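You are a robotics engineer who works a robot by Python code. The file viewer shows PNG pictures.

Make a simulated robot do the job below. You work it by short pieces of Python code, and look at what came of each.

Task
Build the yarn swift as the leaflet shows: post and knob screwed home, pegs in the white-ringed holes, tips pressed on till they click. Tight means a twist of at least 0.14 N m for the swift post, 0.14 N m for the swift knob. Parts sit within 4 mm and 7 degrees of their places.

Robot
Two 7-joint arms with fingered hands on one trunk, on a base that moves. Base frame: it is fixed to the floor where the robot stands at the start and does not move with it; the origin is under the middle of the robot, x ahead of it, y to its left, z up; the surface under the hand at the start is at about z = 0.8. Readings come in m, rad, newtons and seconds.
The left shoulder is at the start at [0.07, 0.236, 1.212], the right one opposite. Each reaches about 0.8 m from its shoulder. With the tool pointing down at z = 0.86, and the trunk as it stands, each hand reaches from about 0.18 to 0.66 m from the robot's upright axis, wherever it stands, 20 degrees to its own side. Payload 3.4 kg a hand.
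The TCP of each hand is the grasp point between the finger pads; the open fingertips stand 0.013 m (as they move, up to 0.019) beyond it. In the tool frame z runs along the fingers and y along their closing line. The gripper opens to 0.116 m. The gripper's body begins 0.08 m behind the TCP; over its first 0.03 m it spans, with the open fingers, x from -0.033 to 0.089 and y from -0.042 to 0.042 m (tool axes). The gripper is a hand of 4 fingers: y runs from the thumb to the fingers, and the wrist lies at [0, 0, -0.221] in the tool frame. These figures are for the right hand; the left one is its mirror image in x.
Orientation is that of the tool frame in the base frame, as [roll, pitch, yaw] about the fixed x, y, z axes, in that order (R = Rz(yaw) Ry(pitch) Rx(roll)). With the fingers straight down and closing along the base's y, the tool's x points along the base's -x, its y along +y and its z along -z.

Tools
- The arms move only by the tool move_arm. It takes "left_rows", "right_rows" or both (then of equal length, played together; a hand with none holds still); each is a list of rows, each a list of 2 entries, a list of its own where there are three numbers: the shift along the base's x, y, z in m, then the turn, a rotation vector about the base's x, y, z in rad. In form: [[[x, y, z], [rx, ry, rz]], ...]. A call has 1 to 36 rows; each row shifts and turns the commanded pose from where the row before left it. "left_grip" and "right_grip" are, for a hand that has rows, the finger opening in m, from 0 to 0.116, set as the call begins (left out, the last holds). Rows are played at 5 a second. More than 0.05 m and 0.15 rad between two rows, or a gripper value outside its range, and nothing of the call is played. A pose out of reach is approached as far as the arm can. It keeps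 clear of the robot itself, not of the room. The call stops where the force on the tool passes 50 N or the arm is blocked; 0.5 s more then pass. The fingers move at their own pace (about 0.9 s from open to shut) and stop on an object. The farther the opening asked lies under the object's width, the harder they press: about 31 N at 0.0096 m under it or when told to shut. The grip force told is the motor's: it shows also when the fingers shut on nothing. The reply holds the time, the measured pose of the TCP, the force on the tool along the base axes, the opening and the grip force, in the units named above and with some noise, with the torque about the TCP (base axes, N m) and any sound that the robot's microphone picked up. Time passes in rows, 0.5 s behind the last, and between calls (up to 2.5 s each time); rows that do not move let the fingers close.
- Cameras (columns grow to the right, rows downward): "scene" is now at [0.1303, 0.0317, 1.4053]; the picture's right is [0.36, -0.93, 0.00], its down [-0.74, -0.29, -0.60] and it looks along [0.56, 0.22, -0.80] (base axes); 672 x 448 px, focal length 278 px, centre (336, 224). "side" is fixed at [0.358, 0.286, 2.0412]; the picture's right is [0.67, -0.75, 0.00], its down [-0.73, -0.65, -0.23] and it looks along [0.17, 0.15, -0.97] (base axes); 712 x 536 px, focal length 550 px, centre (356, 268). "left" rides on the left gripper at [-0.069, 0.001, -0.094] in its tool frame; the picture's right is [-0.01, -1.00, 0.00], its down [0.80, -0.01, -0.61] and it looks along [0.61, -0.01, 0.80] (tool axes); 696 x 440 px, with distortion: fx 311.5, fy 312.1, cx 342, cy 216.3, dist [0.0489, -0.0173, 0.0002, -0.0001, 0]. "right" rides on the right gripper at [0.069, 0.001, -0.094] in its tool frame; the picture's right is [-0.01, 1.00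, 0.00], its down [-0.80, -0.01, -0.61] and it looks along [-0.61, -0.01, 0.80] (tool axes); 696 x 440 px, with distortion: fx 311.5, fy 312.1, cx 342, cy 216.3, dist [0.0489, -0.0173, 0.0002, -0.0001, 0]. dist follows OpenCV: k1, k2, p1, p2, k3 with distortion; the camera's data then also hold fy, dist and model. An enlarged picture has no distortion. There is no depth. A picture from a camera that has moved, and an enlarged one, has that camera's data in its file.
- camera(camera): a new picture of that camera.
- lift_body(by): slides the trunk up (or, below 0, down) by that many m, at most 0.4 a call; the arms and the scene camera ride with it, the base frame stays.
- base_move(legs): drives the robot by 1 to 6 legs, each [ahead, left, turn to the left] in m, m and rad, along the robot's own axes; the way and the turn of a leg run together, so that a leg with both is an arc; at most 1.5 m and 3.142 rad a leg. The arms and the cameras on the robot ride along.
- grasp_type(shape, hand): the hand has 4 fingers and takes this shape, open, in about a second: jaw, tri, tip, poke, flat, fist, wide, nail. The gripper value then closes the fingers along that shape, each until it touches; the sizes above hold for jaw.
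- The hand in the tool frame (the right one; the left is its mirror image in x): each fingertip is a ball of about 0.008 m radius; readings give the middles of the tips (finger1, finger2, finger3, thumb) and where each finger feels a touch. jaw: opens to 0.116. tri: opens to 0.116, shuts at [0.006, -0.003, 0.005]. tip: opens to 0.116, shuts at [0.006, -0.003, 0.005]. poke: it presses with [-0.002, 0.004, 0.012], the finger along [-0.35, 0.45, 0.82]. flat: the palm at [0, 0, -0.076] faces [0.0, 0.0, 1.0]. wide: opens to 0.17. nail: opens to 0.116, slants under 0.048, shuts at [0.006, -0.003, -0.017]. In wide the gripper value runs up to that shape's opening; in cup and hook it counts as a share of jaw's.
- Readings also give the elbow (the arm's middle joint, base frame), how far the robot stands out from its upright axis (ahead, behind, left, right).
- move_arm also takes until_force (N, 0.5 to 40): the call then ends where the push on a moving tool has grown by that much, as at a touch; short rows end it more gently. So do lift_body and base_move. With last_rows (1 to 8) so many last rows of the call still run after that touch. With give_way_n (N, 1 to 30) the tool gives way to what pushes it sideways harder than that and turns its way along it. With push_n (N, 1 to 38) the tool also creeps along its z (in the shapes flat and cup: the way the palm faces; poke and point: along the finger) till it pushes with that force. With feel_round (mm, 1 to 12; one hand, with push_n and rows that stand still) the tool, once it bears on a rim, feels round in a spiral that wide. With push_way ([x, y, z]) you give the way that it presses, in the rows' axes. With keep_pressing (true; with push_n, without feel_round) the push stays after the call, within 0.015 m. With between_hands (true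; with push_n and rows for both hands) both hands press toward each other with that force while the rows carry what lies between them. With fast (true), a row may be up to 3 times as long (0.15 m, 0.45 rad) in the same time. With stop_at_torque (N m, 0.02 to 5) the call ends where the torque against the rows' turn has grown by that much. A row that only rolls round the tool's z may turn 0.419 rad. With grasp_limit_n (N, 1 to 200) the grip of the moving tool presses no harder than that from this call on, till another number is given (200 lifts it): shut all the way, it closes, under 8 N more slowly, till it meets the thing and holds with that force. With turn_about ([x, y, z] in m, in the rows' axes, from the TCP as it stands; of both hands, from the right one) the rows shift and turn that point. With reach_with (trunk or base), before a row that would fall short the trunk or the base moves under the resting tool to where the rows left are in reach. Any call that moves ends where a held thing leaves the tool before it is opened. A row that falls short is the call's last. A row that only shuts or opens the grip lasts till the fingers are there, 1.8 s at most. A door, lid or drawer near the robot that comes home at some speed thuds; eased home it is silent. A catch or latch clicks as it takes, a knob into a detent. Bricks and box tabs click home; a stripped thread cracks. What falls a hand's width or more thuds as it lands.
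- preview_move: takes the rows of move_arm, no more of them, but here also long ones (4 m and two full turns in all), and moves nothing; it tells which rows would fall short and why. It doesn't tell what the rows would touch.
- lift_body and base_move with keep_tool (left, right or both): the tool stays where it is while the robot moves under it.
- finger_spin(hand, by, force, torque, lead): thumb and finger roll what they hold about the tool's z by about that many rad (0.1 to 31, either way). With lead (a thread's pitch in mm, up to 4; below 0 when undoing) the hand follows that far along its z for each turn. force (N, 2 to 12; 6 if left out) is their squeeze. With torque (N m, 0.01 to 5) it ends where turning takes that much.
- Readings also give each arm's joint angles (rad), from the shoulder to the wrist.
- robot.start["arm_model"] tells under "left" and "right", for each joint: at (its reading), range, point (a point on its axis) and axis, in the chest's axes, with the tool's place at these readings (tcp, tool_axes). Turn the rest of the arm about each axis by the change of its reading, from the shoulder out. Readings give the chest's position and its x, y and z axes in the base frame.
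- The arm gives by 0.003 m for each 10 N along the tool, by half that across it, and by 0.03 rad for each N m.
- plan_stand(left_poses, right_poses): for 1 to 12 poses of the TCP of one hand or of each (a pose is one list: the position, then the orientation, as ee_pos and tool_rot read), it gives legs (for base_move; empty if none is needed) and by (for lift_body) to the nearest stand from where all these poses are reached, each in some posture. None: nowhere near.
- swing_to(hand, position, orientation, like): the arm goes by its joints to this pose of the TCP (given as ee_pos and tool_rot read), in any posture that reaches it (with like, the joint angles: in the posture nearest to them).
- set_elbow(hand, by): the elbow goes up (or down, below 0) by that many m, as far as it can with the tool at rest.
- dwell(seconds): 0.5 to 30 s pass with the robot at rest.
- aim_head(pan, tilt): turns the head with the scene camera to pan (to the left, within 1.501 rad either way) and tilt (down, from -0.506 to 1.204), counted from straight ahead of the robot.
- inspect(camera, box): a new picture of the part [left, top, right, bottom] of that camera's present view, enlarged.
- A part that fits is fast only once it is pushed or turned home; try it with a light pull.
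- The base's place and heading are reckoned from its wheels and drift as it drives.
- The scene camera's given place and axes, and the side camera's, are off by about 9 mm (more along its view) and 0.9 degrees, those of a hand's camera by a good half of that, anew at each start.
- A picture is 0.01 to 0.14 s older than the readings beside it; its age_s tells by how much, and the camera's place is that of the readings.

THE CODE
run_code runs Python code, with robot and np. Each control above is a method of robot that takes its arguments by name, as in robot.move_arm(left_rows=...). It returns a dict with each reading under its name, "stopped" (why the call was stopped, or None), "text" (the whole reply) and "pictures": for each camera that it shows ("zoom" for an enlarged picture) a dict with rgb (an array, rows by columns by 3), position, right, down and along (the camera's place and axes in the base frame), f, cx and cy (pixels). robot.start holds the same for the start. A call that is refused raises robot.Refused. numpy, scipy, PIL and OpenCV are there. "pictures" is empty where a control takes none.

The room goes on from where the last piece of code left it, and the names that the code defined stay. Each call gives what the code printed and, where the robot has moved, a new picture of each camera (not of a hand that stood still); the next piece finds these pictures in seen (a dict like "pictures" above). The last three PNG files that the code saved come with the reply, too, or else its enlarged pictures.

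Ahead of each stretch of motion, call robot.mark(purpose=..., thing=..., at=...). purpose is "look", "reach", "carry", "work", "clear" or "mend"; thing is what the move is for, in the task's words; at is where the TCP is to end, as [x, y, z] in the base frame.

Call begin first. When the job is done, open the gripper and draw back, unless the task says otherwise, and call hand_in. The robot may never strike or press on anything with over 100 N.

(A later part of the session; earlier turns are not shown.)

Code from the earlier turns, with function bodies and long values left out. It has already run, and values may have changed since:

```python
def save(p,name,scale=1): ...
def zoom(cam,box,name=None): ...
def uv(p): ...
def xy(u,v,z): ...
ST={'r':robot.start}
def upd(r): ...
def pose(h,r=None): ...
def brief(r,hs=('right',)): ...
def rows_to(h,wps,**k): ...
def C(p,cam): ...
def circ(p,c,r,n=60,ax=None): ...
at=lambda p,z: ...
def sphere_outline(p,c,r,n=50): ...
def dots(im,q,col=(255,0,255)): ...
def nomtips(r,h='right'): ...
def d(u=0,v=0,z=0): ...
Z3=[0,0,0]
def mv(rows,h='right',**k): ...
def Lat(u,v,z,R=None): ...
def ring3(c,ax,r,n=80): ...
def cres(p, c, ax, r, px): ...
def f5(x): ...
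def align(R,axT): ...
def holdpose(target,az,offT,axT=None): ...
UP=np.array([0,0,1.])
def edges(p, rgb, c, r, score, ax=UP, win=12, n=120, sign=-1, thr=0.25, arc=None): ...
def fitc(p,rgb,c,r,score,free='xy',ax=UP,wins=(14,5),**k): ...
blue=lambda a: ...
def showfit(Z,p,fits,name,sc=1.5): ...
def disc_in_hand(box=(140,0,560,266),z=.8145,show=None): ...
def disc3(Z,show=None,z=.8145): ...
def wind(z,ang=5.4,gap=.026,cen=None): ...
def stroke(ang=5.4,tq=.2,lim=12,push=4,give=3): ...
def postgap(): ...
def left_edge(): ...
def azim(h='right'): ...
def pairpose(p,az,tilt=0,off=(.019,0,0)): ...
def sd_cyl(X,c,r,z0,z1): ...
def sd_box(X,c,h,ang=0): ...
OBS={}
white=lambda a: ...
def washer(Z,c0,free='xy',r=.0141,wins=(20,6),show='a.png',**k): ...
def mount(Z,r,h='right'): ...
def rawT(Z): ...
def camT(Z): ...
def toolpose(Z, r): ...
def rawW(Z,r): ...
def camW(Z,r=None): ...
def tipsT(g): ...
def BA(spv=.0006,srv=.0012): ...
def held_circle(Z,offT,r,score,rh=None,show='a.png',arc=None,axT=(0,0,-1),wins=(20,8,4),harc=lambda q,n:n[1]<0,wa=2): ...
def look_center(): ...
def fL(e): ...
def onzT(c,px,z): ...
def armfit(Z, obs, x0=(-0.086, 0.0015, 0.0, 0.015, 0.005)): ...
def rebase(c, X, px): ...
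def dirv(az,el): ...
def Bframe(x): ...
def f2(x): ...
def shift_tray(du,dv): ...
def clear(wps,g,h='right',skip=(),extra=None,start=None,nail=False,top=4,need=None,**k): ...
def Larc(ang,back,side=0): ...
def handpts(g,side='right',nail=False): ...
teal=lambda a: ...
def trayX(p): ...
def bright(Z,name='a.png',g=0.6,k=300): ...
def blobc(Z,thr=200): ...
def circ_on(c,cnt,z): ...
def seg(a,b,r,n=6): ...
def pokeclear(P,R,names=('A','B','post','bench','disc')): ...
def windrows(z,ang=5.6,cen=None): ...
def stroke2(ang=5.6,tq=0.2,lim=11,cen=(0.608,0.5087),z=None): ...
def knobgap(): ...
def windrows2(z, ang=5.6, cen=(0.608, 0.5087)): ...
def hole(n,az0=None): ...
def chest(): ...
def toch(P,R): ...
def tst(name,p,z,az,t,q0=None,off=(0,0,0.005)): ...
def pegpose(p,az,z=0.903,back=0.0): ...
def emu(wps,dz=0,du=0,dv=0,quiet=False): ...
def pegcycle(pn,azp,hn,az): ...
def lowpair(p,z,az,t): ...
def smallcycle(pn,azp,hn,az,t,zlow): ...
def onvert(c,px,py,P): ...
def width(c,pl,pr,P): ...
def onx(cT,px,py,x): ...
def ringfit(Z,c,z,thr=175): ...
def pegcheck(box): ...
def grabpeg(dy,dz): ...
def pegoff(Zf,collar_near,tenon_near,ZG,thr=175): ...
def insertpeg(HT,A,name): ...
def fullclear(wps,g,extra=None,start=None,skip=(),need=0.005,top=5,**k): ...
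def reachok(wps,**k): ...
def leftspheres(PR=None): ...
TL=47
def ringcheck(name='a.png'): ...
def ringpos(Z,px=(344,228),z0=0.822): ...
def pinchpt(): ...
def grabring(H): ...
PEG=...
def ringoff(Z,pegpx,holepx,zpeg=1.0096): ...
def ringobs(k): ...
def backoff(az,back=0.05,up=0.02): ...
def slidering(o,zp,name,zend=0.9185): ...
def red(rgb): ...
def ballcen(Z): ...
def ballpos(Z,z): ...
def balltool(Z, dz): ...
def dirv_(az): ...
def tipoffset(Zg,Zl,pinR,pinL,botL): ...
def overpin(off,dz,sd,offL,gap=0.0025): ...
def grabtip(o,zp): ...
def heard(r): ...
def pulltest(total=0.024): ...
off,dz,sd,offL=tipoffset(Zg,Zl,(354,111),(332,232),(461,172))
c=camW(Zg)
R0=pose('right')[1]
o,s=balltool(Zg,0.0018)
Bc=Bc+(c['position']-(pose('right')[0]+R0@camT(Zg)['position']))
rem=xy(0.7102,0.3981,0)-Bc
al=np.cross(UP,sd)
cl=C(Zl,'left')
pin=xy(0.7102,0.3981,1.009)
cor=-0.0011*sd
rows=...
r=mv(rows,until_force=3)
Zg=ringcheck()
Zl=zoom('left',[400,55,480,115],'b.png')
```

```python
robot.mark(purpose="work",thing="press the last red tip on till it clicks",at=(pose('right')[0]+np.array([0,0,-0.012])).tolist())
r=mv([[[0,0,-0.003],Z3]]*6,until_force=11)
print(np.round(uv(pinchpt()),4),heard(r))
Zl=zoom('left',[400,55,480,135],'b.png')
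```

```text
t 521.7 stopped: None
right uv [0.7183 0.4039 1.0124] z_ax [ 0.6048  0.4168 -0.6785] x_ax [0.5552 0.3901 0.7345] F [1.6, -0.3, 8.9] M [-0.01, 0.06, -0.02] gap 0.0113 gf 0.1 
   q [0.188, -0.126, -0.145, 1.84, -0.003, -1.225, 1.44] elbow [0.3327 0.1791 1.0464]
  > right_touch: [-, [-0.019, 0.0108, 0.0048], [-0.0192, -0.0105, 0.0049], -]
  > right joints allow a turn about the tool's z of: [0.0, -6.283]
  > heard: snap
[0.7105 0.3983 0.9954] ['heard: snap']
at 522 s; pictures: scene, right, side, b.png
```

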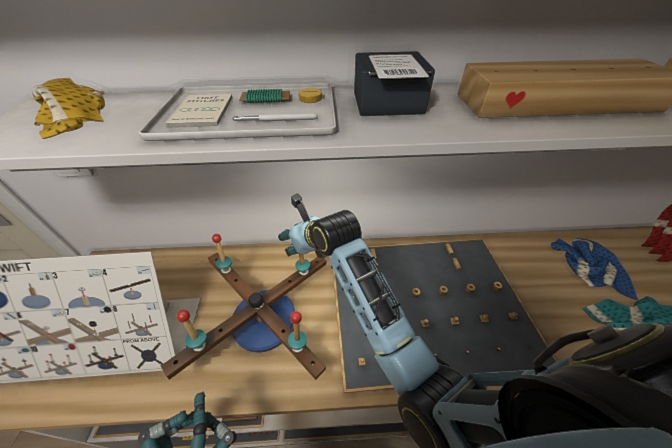

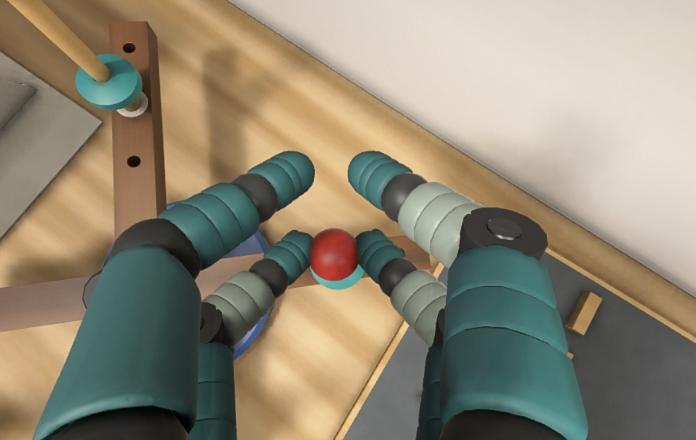

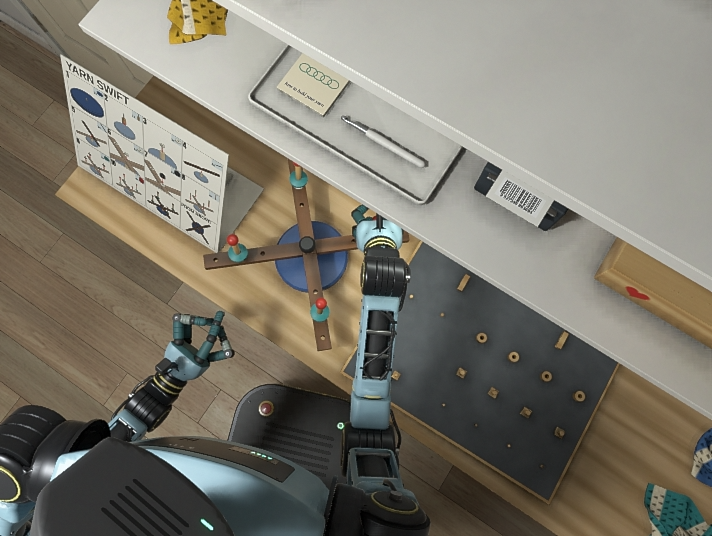

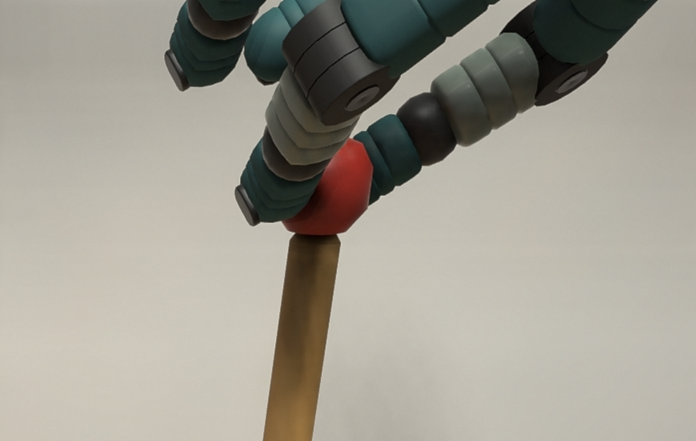

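```python
robot.mark(purpose="work",thing="light pull to check the last red tip",at=(pose('right')[0]+np.array([0,0,0.02])).tolist())
r=pulltest(0.023)
Zl=zoom('left',[380,55,490,200],'b.png')
```

```text
t 523.1 stopped: None
right uv [0.7184 0.4042 1.0309] z_ax [ 0.6019  0.4151 -0.6822] x_ax [0.5586 0.3916 0.7311] F [-0.2, -0.1, -1.0] M [0.02, 0.01, -0.02] gap 0.0112 gf 0.0 
   q [0.215, -0.134, -0.143, 1.874, -0.009, -1.29, 1.44] elbow [0.3412 0.184  1.0533]
  > right_touch: [-, [-0.019, 0.0108, 0.0049], [-0.0189, -0.0108, 0.0057], -]
  > right joints allow a turn about the tool's z of: [0.0, -6.283]
[0.7105 0.3986 1.0139] []
at 523 s; pictures: scene, right, side, b.png
```

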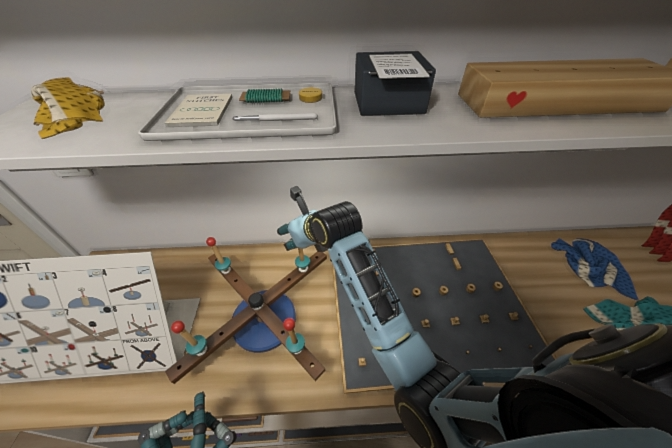

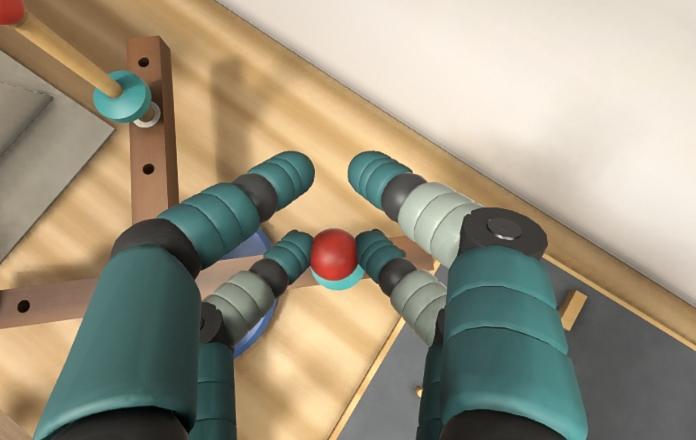

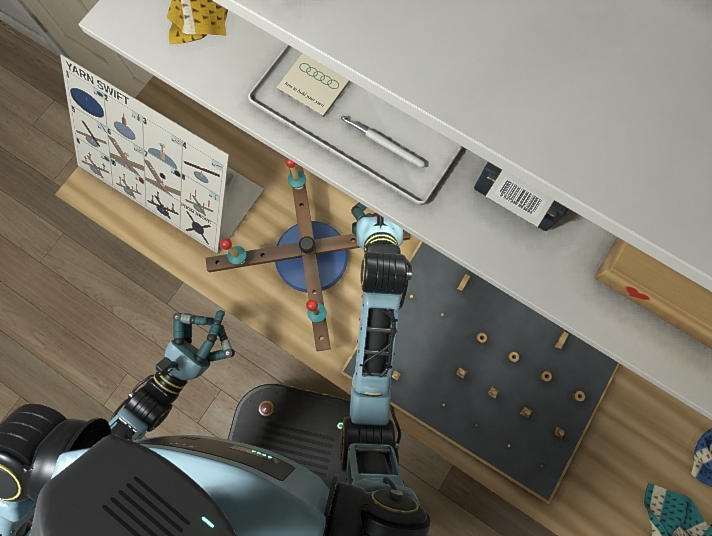

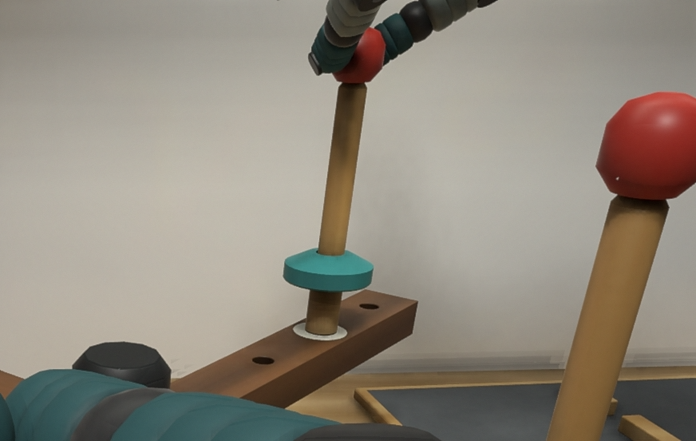

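```python
robot.mark(purpose="clear",thing="let go of the last red tip",at=(pose('right')[0]+np.array([0,0,-0.0045])).tolist())
r=mv([[[0,0,-0.003],Z3],[[0,0,-0.0015],Z3]])
r=mv([[Z3,Z3]],right_grip=0.04)
Zg=ringcheck(); Zl=zoom('left',[380,55,490,200],'b.png')
o=OBS['tFL']; print(o)
OBS['tFR']=(o[0],tuple(PEG['FR']))+tuple(o[2:])
wps=[backoff(35,0.04,0.012),lowpair((0.60,0.22),1.02,22,TL),lowpair((0.56,0.08),0.98,10,TL)]
fullclear(wps,0.04,need=None,top=6); print(reachok(wps))
```

```text
t 523.8 stopped: None
right uv [0.7183 0.4031 1.0277] z_ax [ 0.6019  0.4151 -0.6822] x_ax [0.5586 0.3916 0.7311] F [0.0, 0.4, 0.1] M [0.04, 0.04, 0.0] gap 0.0112 gf 0.0 
   q [0.209, -0.134, -0.143, 1.869, -0.009, -1.279, 1.44] elbow [0.3382 0.1848 1.0513]
  > right_touch: [-, [-0.0198, 0.0111, 0.0048], [-0.0184, -0.0105, 0.0047], -]
  > right joints allow a turn about the tool's z of: [0.0, -6.283]
t 525.3 stopped: None
right uv [0.7184 0.4028 1.0274] z_ax [ 0.6019  0.4151 -0.6822] x_ax [0.5586 0.3916 0.7311] F [0.2, 0.8, 0.0] M [0.02, 0.03, 0.0] gap 0.0357 gf 0.0 
   q [0.208, -0.134, -0.143, 1.869, -0.009, -1.278, 1.44] elbow [0.3382 0.1848 1.0513]
  > left_mean force: [0.14, 0.06, 0.17]
  > right_mean force: [-0.26, 0.09, -0.23]
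  > right_touch: [-, [-0.0195, 0.0099, 0.0025], [-0.02, -0.0113, 0.0023], -]
  > right joints allow a turn about the tool's z of: [0.0, -6.283]
('c', (0.7185, 0.607), 0.011, 0.997, 1.02)
13 rows; reach 0.210-0.389 [('tFR', 8, 'tip', 1), ('pFR', 13, 'tip', 1), ('shelf', 63, 'housing', 1), ('lamp', 72, 'housing', 1), ('rFR', 78, 'tip', 1), ('tNR', 92, 'knuckle', 4)]
right hand would fall short: row 8, 9, 10, 11, 12 (row 8: joint 4 at its end (1 is at the shoulder); short by 0.033 m and 0.052 rad; the last pose is in reach with the trunk moved by 0.05 m; with reac
False
at 526 s; pictures: scene, right, side, a.png, b.png
```

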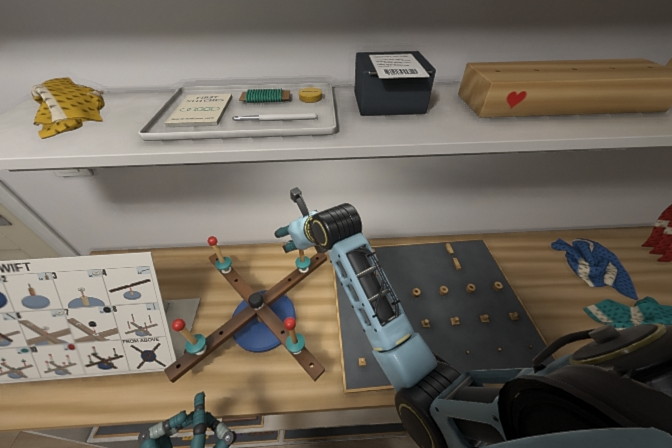

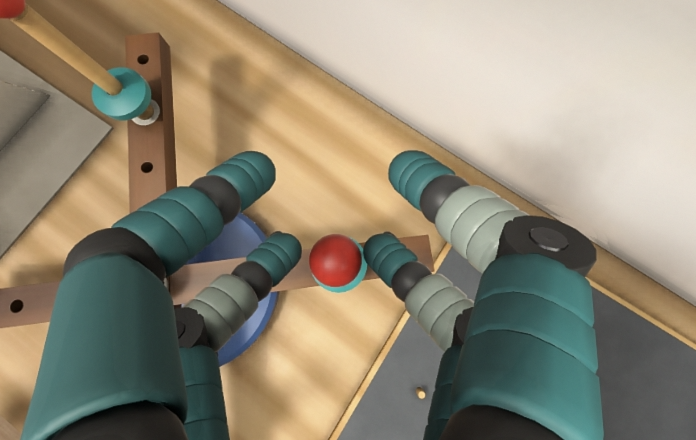

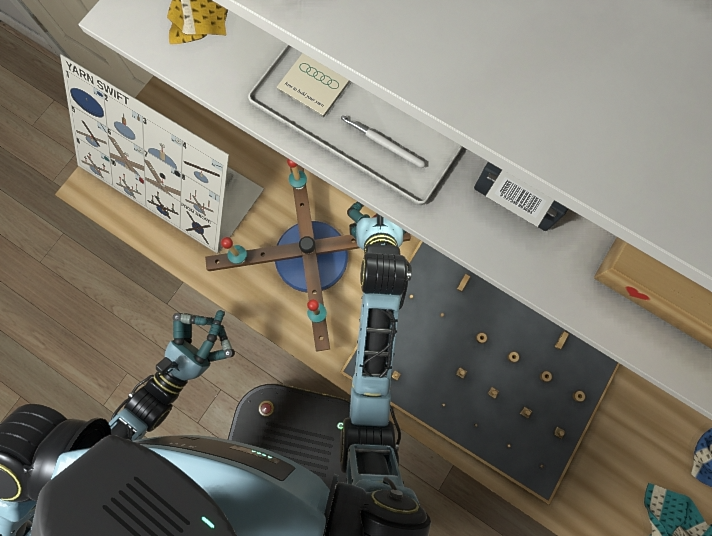

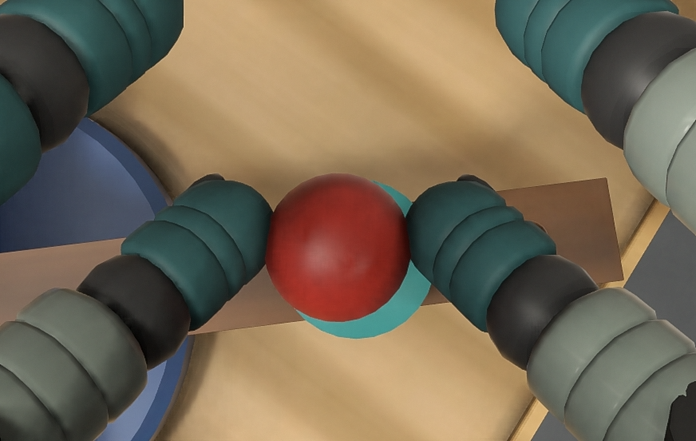

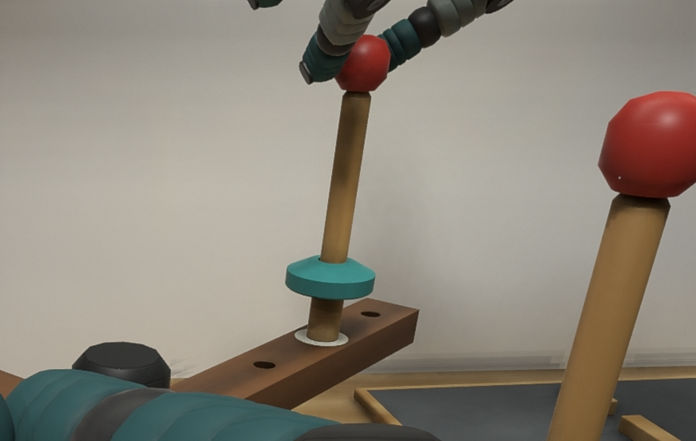

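```python
Zg=ringcheck()
r=robot.camera(camera='right'); print(r['text'][:600])
wps=[backoff(35,0.035,0.010),lowpair((0.66,0.28),1.0,27,TL),lowpair((0.63,0.14),0.95,16,TL)]
fullclear(wps,0.04,need=None,top=6); print(reachok(wps))
```

```text
taken
11 rows; reach 0.284-0.389 [('tFR', 9, 'tip', 1), ('pFR', 14, 'tip', 1), ('shelf', 64, 'housing', 1), ('lamp', 72, 'housing', 1), ('rFR', 78, 'tip', 1), ('tNR', 110, 'knuckle', 3)]
every row is in reach
True
at 526 s; pictures: scene, side, a.png
```

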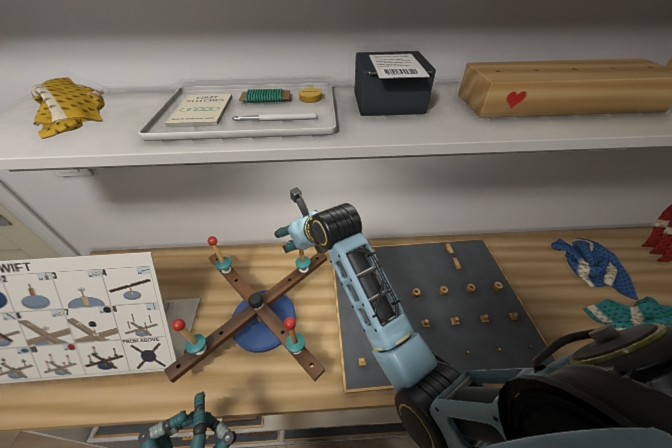

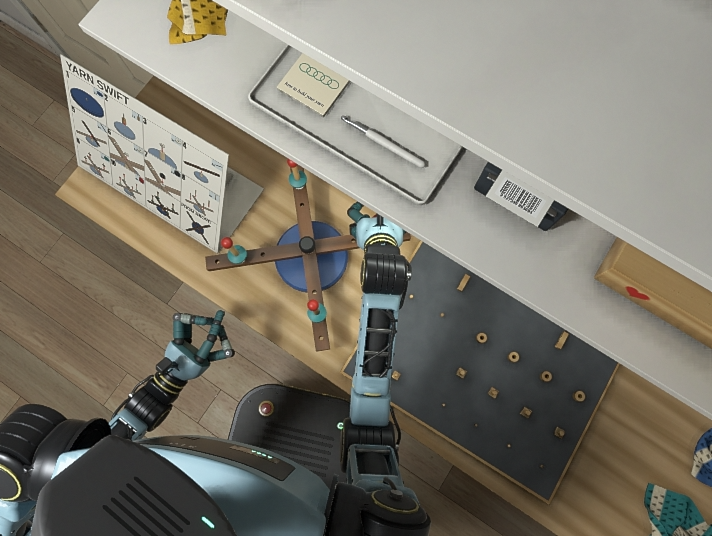

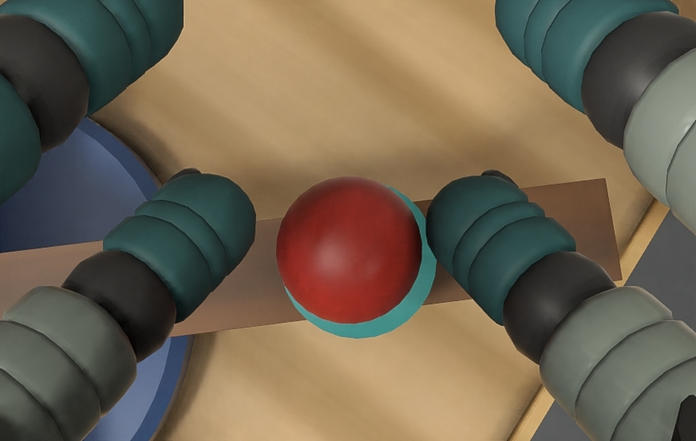

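```python
fullclear(wps,0.055,need=0.005)
robot.mark(purpose="clear",thing="draw back from the finished yarn swift",at=wps[-1][0].tolist())
rows=[[Z3,Z3]]*3+rows_to('right',wps,v=0.035,w=0.11)
r=mv(rows,right_grip=0.055)
Za=zoom('side',[195,150,425,360],'a.png'); Zs=zoom('scene',[140,215,360,395],'b.png')
rl=robot.camera(camera='left'); save(rl['pictures']['left'],'c.png')
```

```text
11 rows; reach 0.284-0.389 [('tFR', 16, 'tip', 1), ('pFR', 21, 'tip', 1), ('shelf', 64, 'housing', 1), ('lamp', 72, 'housing', 1), ('rFR', 79, 'tip', 1)]
t 530.4 stopped: None
right uv [0.6383 0.1442 0.967 ] z_ax [ 0.7017  0.2053 -0.6822] x_ax [0.6552 0.1901 0.7311] F [0.7, 0.5, 0.3] M [0.0, 0.01, -0.05] gap 0.0546 gf 0.0 
   q [-0.457, -0.002, 0.337, 2.316, 0.309, -1.072, 1.367] elbow [0.1886 0.0724 1.055 ]
  > right joints allow a turn about the tool's z of: [0.349, -6.283]
at 530 s; pictures: scene, right, side, a.png, b.png, c.png
```

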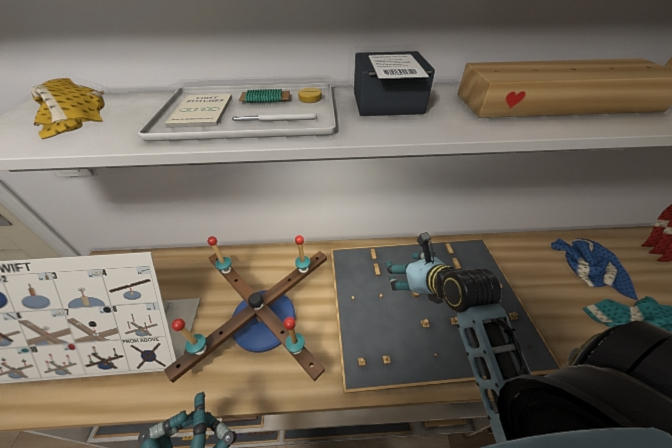

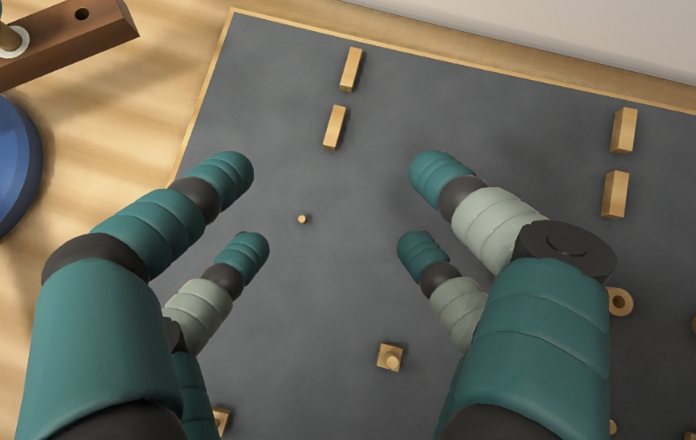

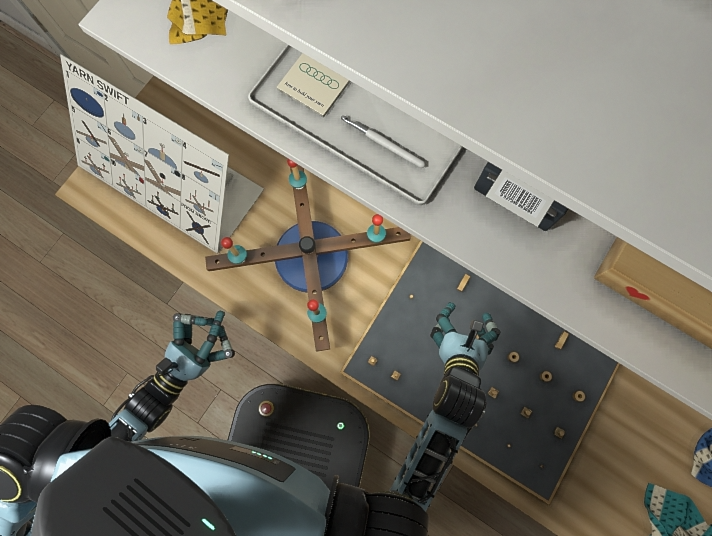

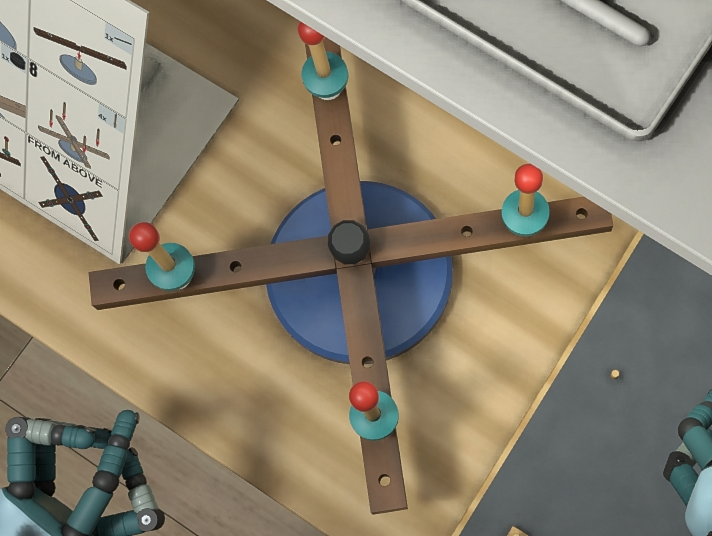

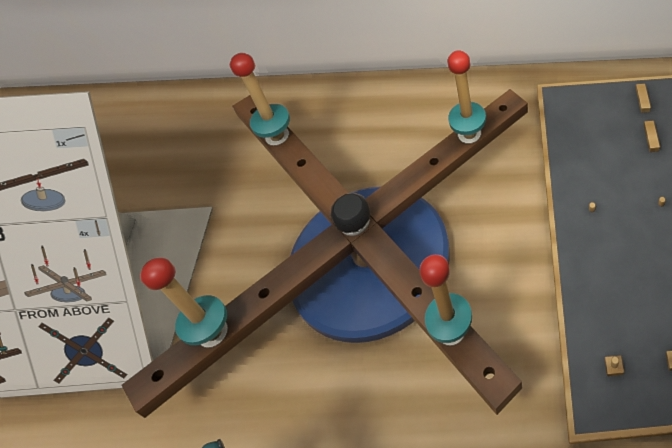

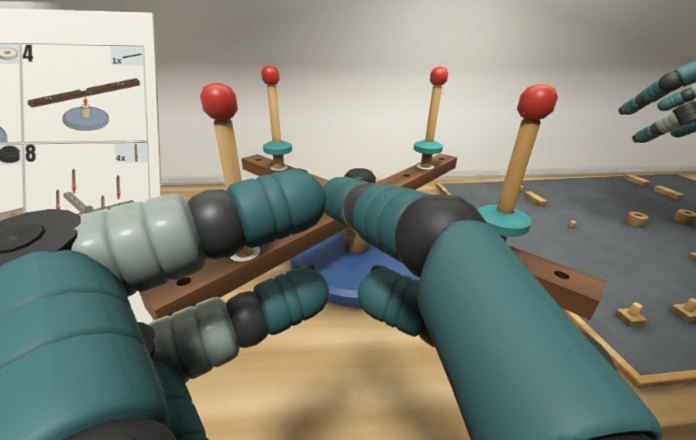

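```python
from PIL import Image
ims=[zoom('left',b)['rgb'] for b in ([180,70,260,135],[240,55,310,110],[405,55,475,110],[490,70,580,135],[235,130,325,190],[385,130,475,190])]
ims=[np.array(Image.fromarray(i).resize((460,330))) for i in ims]
Image.fromarray(np.vstack([np.hstack(ims[:3]),np.hstack(ims[3:])])).save('a.png')
Image.fromarray(zoom('scene',[0,245,185,390])['rgb']).resize((1200,800),Image.LANCZOS).save('b.png')
s0=robot.start['pictures']['side']['rgb']; s1=robot.camera(camera='side')['pictures']['side']['rgb']
Image.fromarray(np.hstack([s0,s1])).save('c.png')
```

```text
at 530 s; pictures: a.png, b.png, c.png
```

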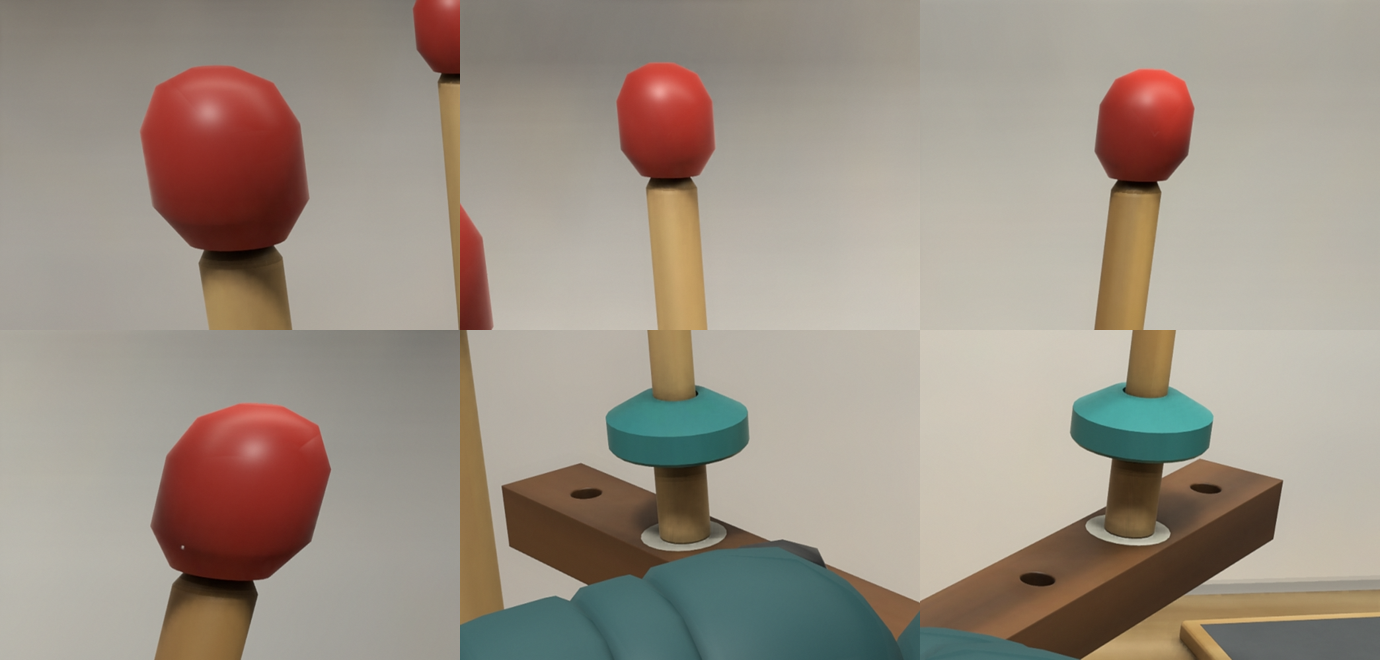

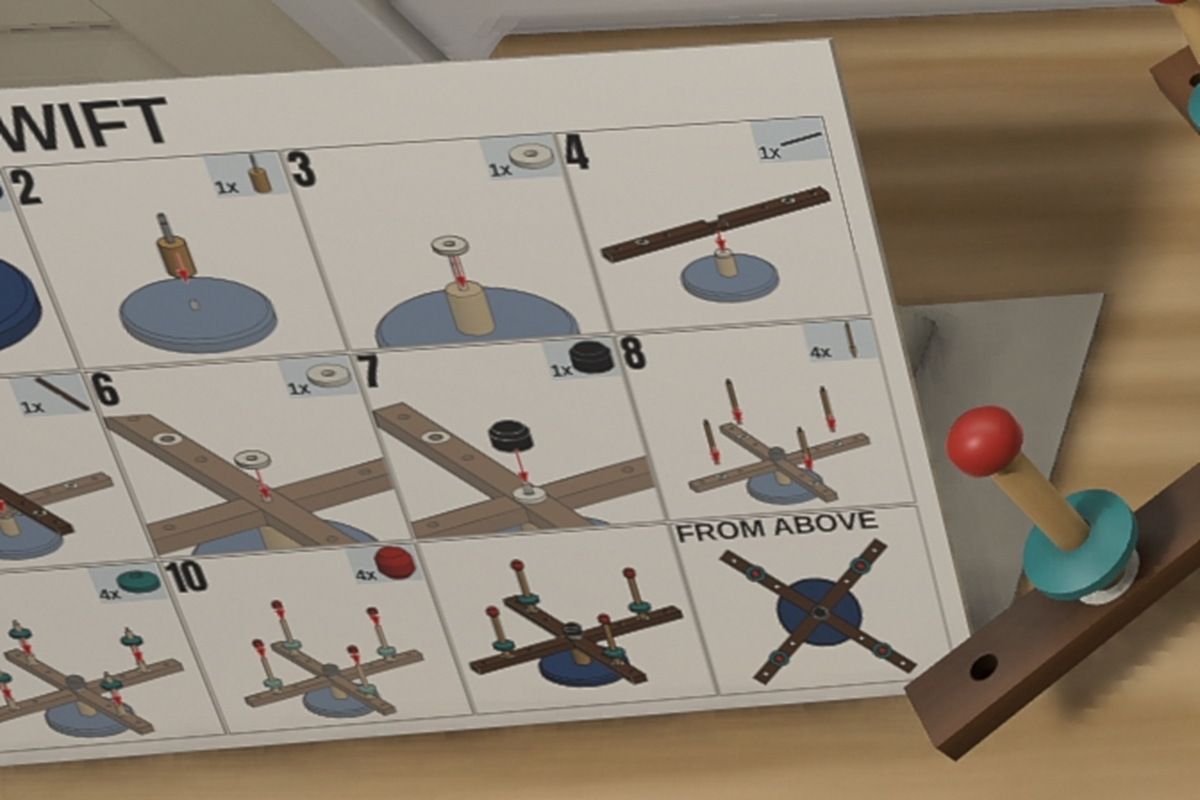

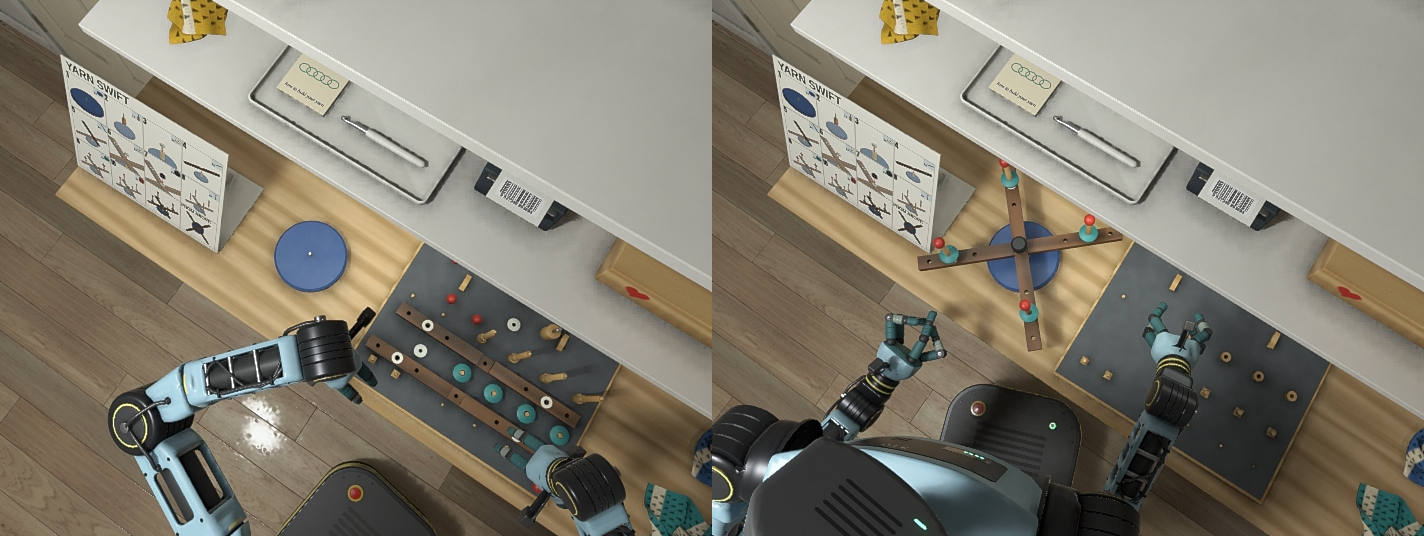

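```python
print(ST['r']['text'][:1800])
```

```text
clock: 530.4
left_ee_pos: [0.2908, 0.6018, 0.9933]
left_tool_rot: [-0.023, 1.407, 0.038]
left_wrist_force: [0.2, 0.6, -0.7]
left_moment: [-0.02, 0.01, 0.0]
left_finger_gap: 0.0
left_finger_force: 0.1
left_shape: poke
left_fingertips: [[-0.0191, 0.0125, -0.0215], [0.019, 0.0121, -0.0204], [0.0186, -0.0127, -0.0213], [-0.0009, -0.0001, 0.0064]]
left_joint angles: [-0.885, 0.353, -0.225, 2.014, -0.04, 0.654, 1.651]
left_elbow: [-0.1794, 0.5599, 1.126]
right_ee_pos: [0.6087, 0.2402, 0.967]
right_tool_rot: [-3.14, -0.82, 0.436]
right_wrist_force: [0.7, 0.5, 0.3]
right_moment: [0.0, 0.01, -0.05]
right_finger_gap: 0.0546
right_finger_force: 0.0
right_shape: jaw
right_fingertips: [[0.0186, 0.0353, 0.0042], [-0.019, 0.0348, 0.0049], [-0.0189, -0.0347, 0.0053], [0.0188, -0.036, 0.0056]]
right_joint angles: [-0.457, -0.002, 0.337, 2.316, 0.309, -1.072, 1.367]
right_elbow: [0.1753, 0.1004, 1.055]
right joints allow a turn about the tool's z of: [0.349, -6.283]
trunk travel left (down, up): [-0.818, 0.122]
robot x, y, heading: [0.0754, 0.3318, 0.504]
stands out: [0.454, 0.263, 0.39, 0.401]
chest position: [0.0764, 0.3288, 1.3109]
chest axes: [[0.8737, 0.4865, -0.0001], [-0.4865, 0.8737, 0.0001], [0.0002, 0.0, 1.0]]
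head pan, tilt: [-0.419, 0.799]
at 530 s; pictures: none, as the robot has not moved
```

```python
robot.mark(purpose="clear",thing="open the left hand, clear of the yarn swift",at=pose('left')[0].tolist())
r=upd(robot.grasp_type(shape='jaw',hand='left')); brief(r,['left'])
Zs=zoom('scene',[140,215,360,395],'b.png')
```

```text
t 531.2 stopped: None
left uv [0.3794 0.5502 0.9934] z_ax [ 0.9824 -0.0909  0.163 ] x_ax [ 0.162  -0.0188 -0.9866] F [-0.1, 0.2, 0.6] M [-0.02, 0.02, 0.02] gap 0.1147 gf 0.0 
   q [-0.885, 0.353, -0.225, 2.012, -0.04, 0.654, 1.651] elbow [-0.0916  0.5808  1.126 ]
at 531 s; pictures: scene, left, side, b.png
```

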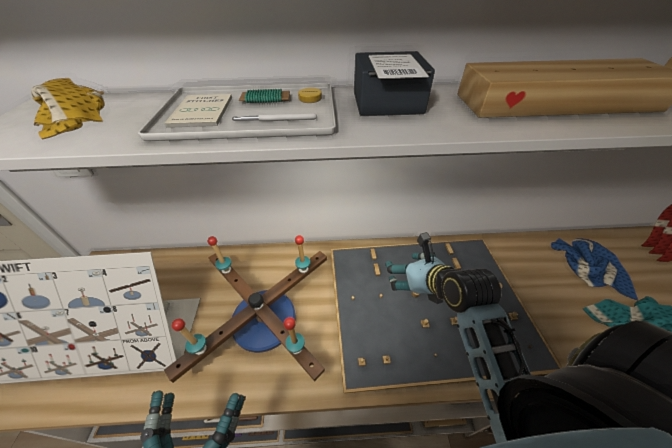

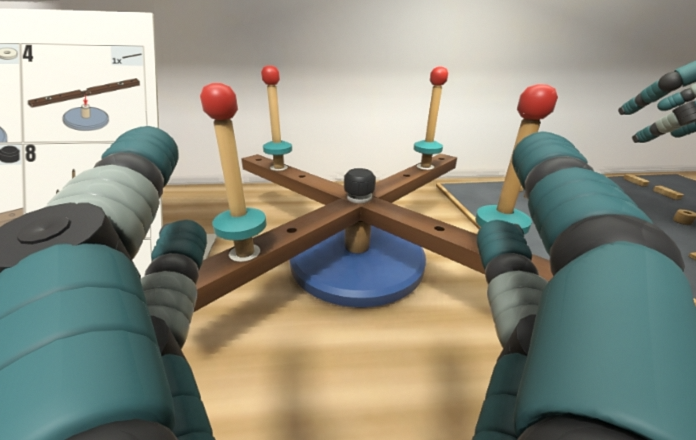

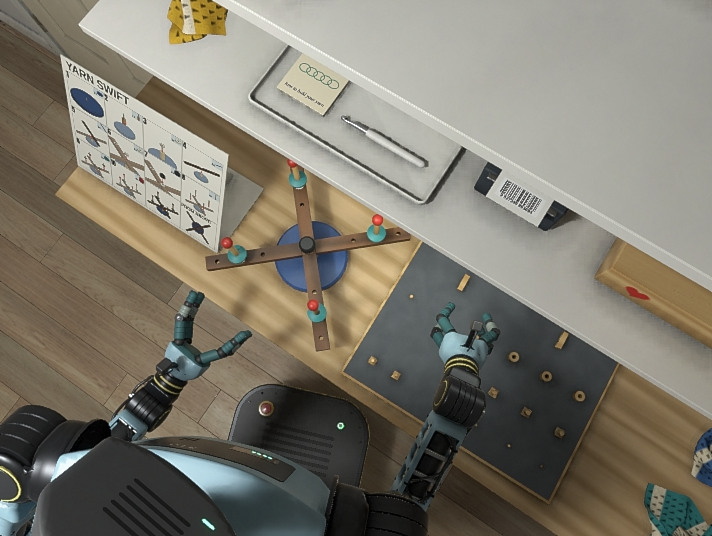

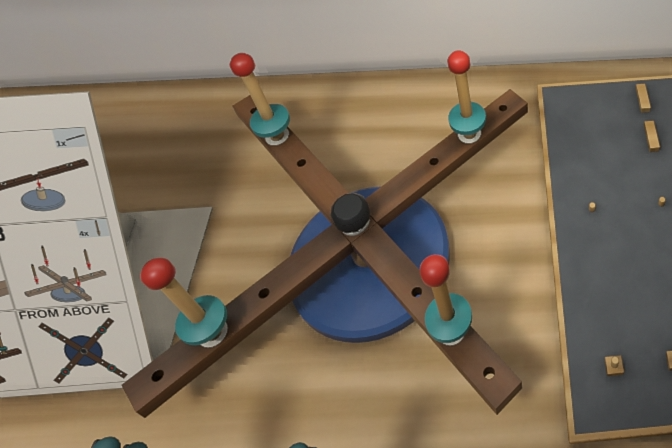

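Request:
hand_in()

```text
Handed in.
```

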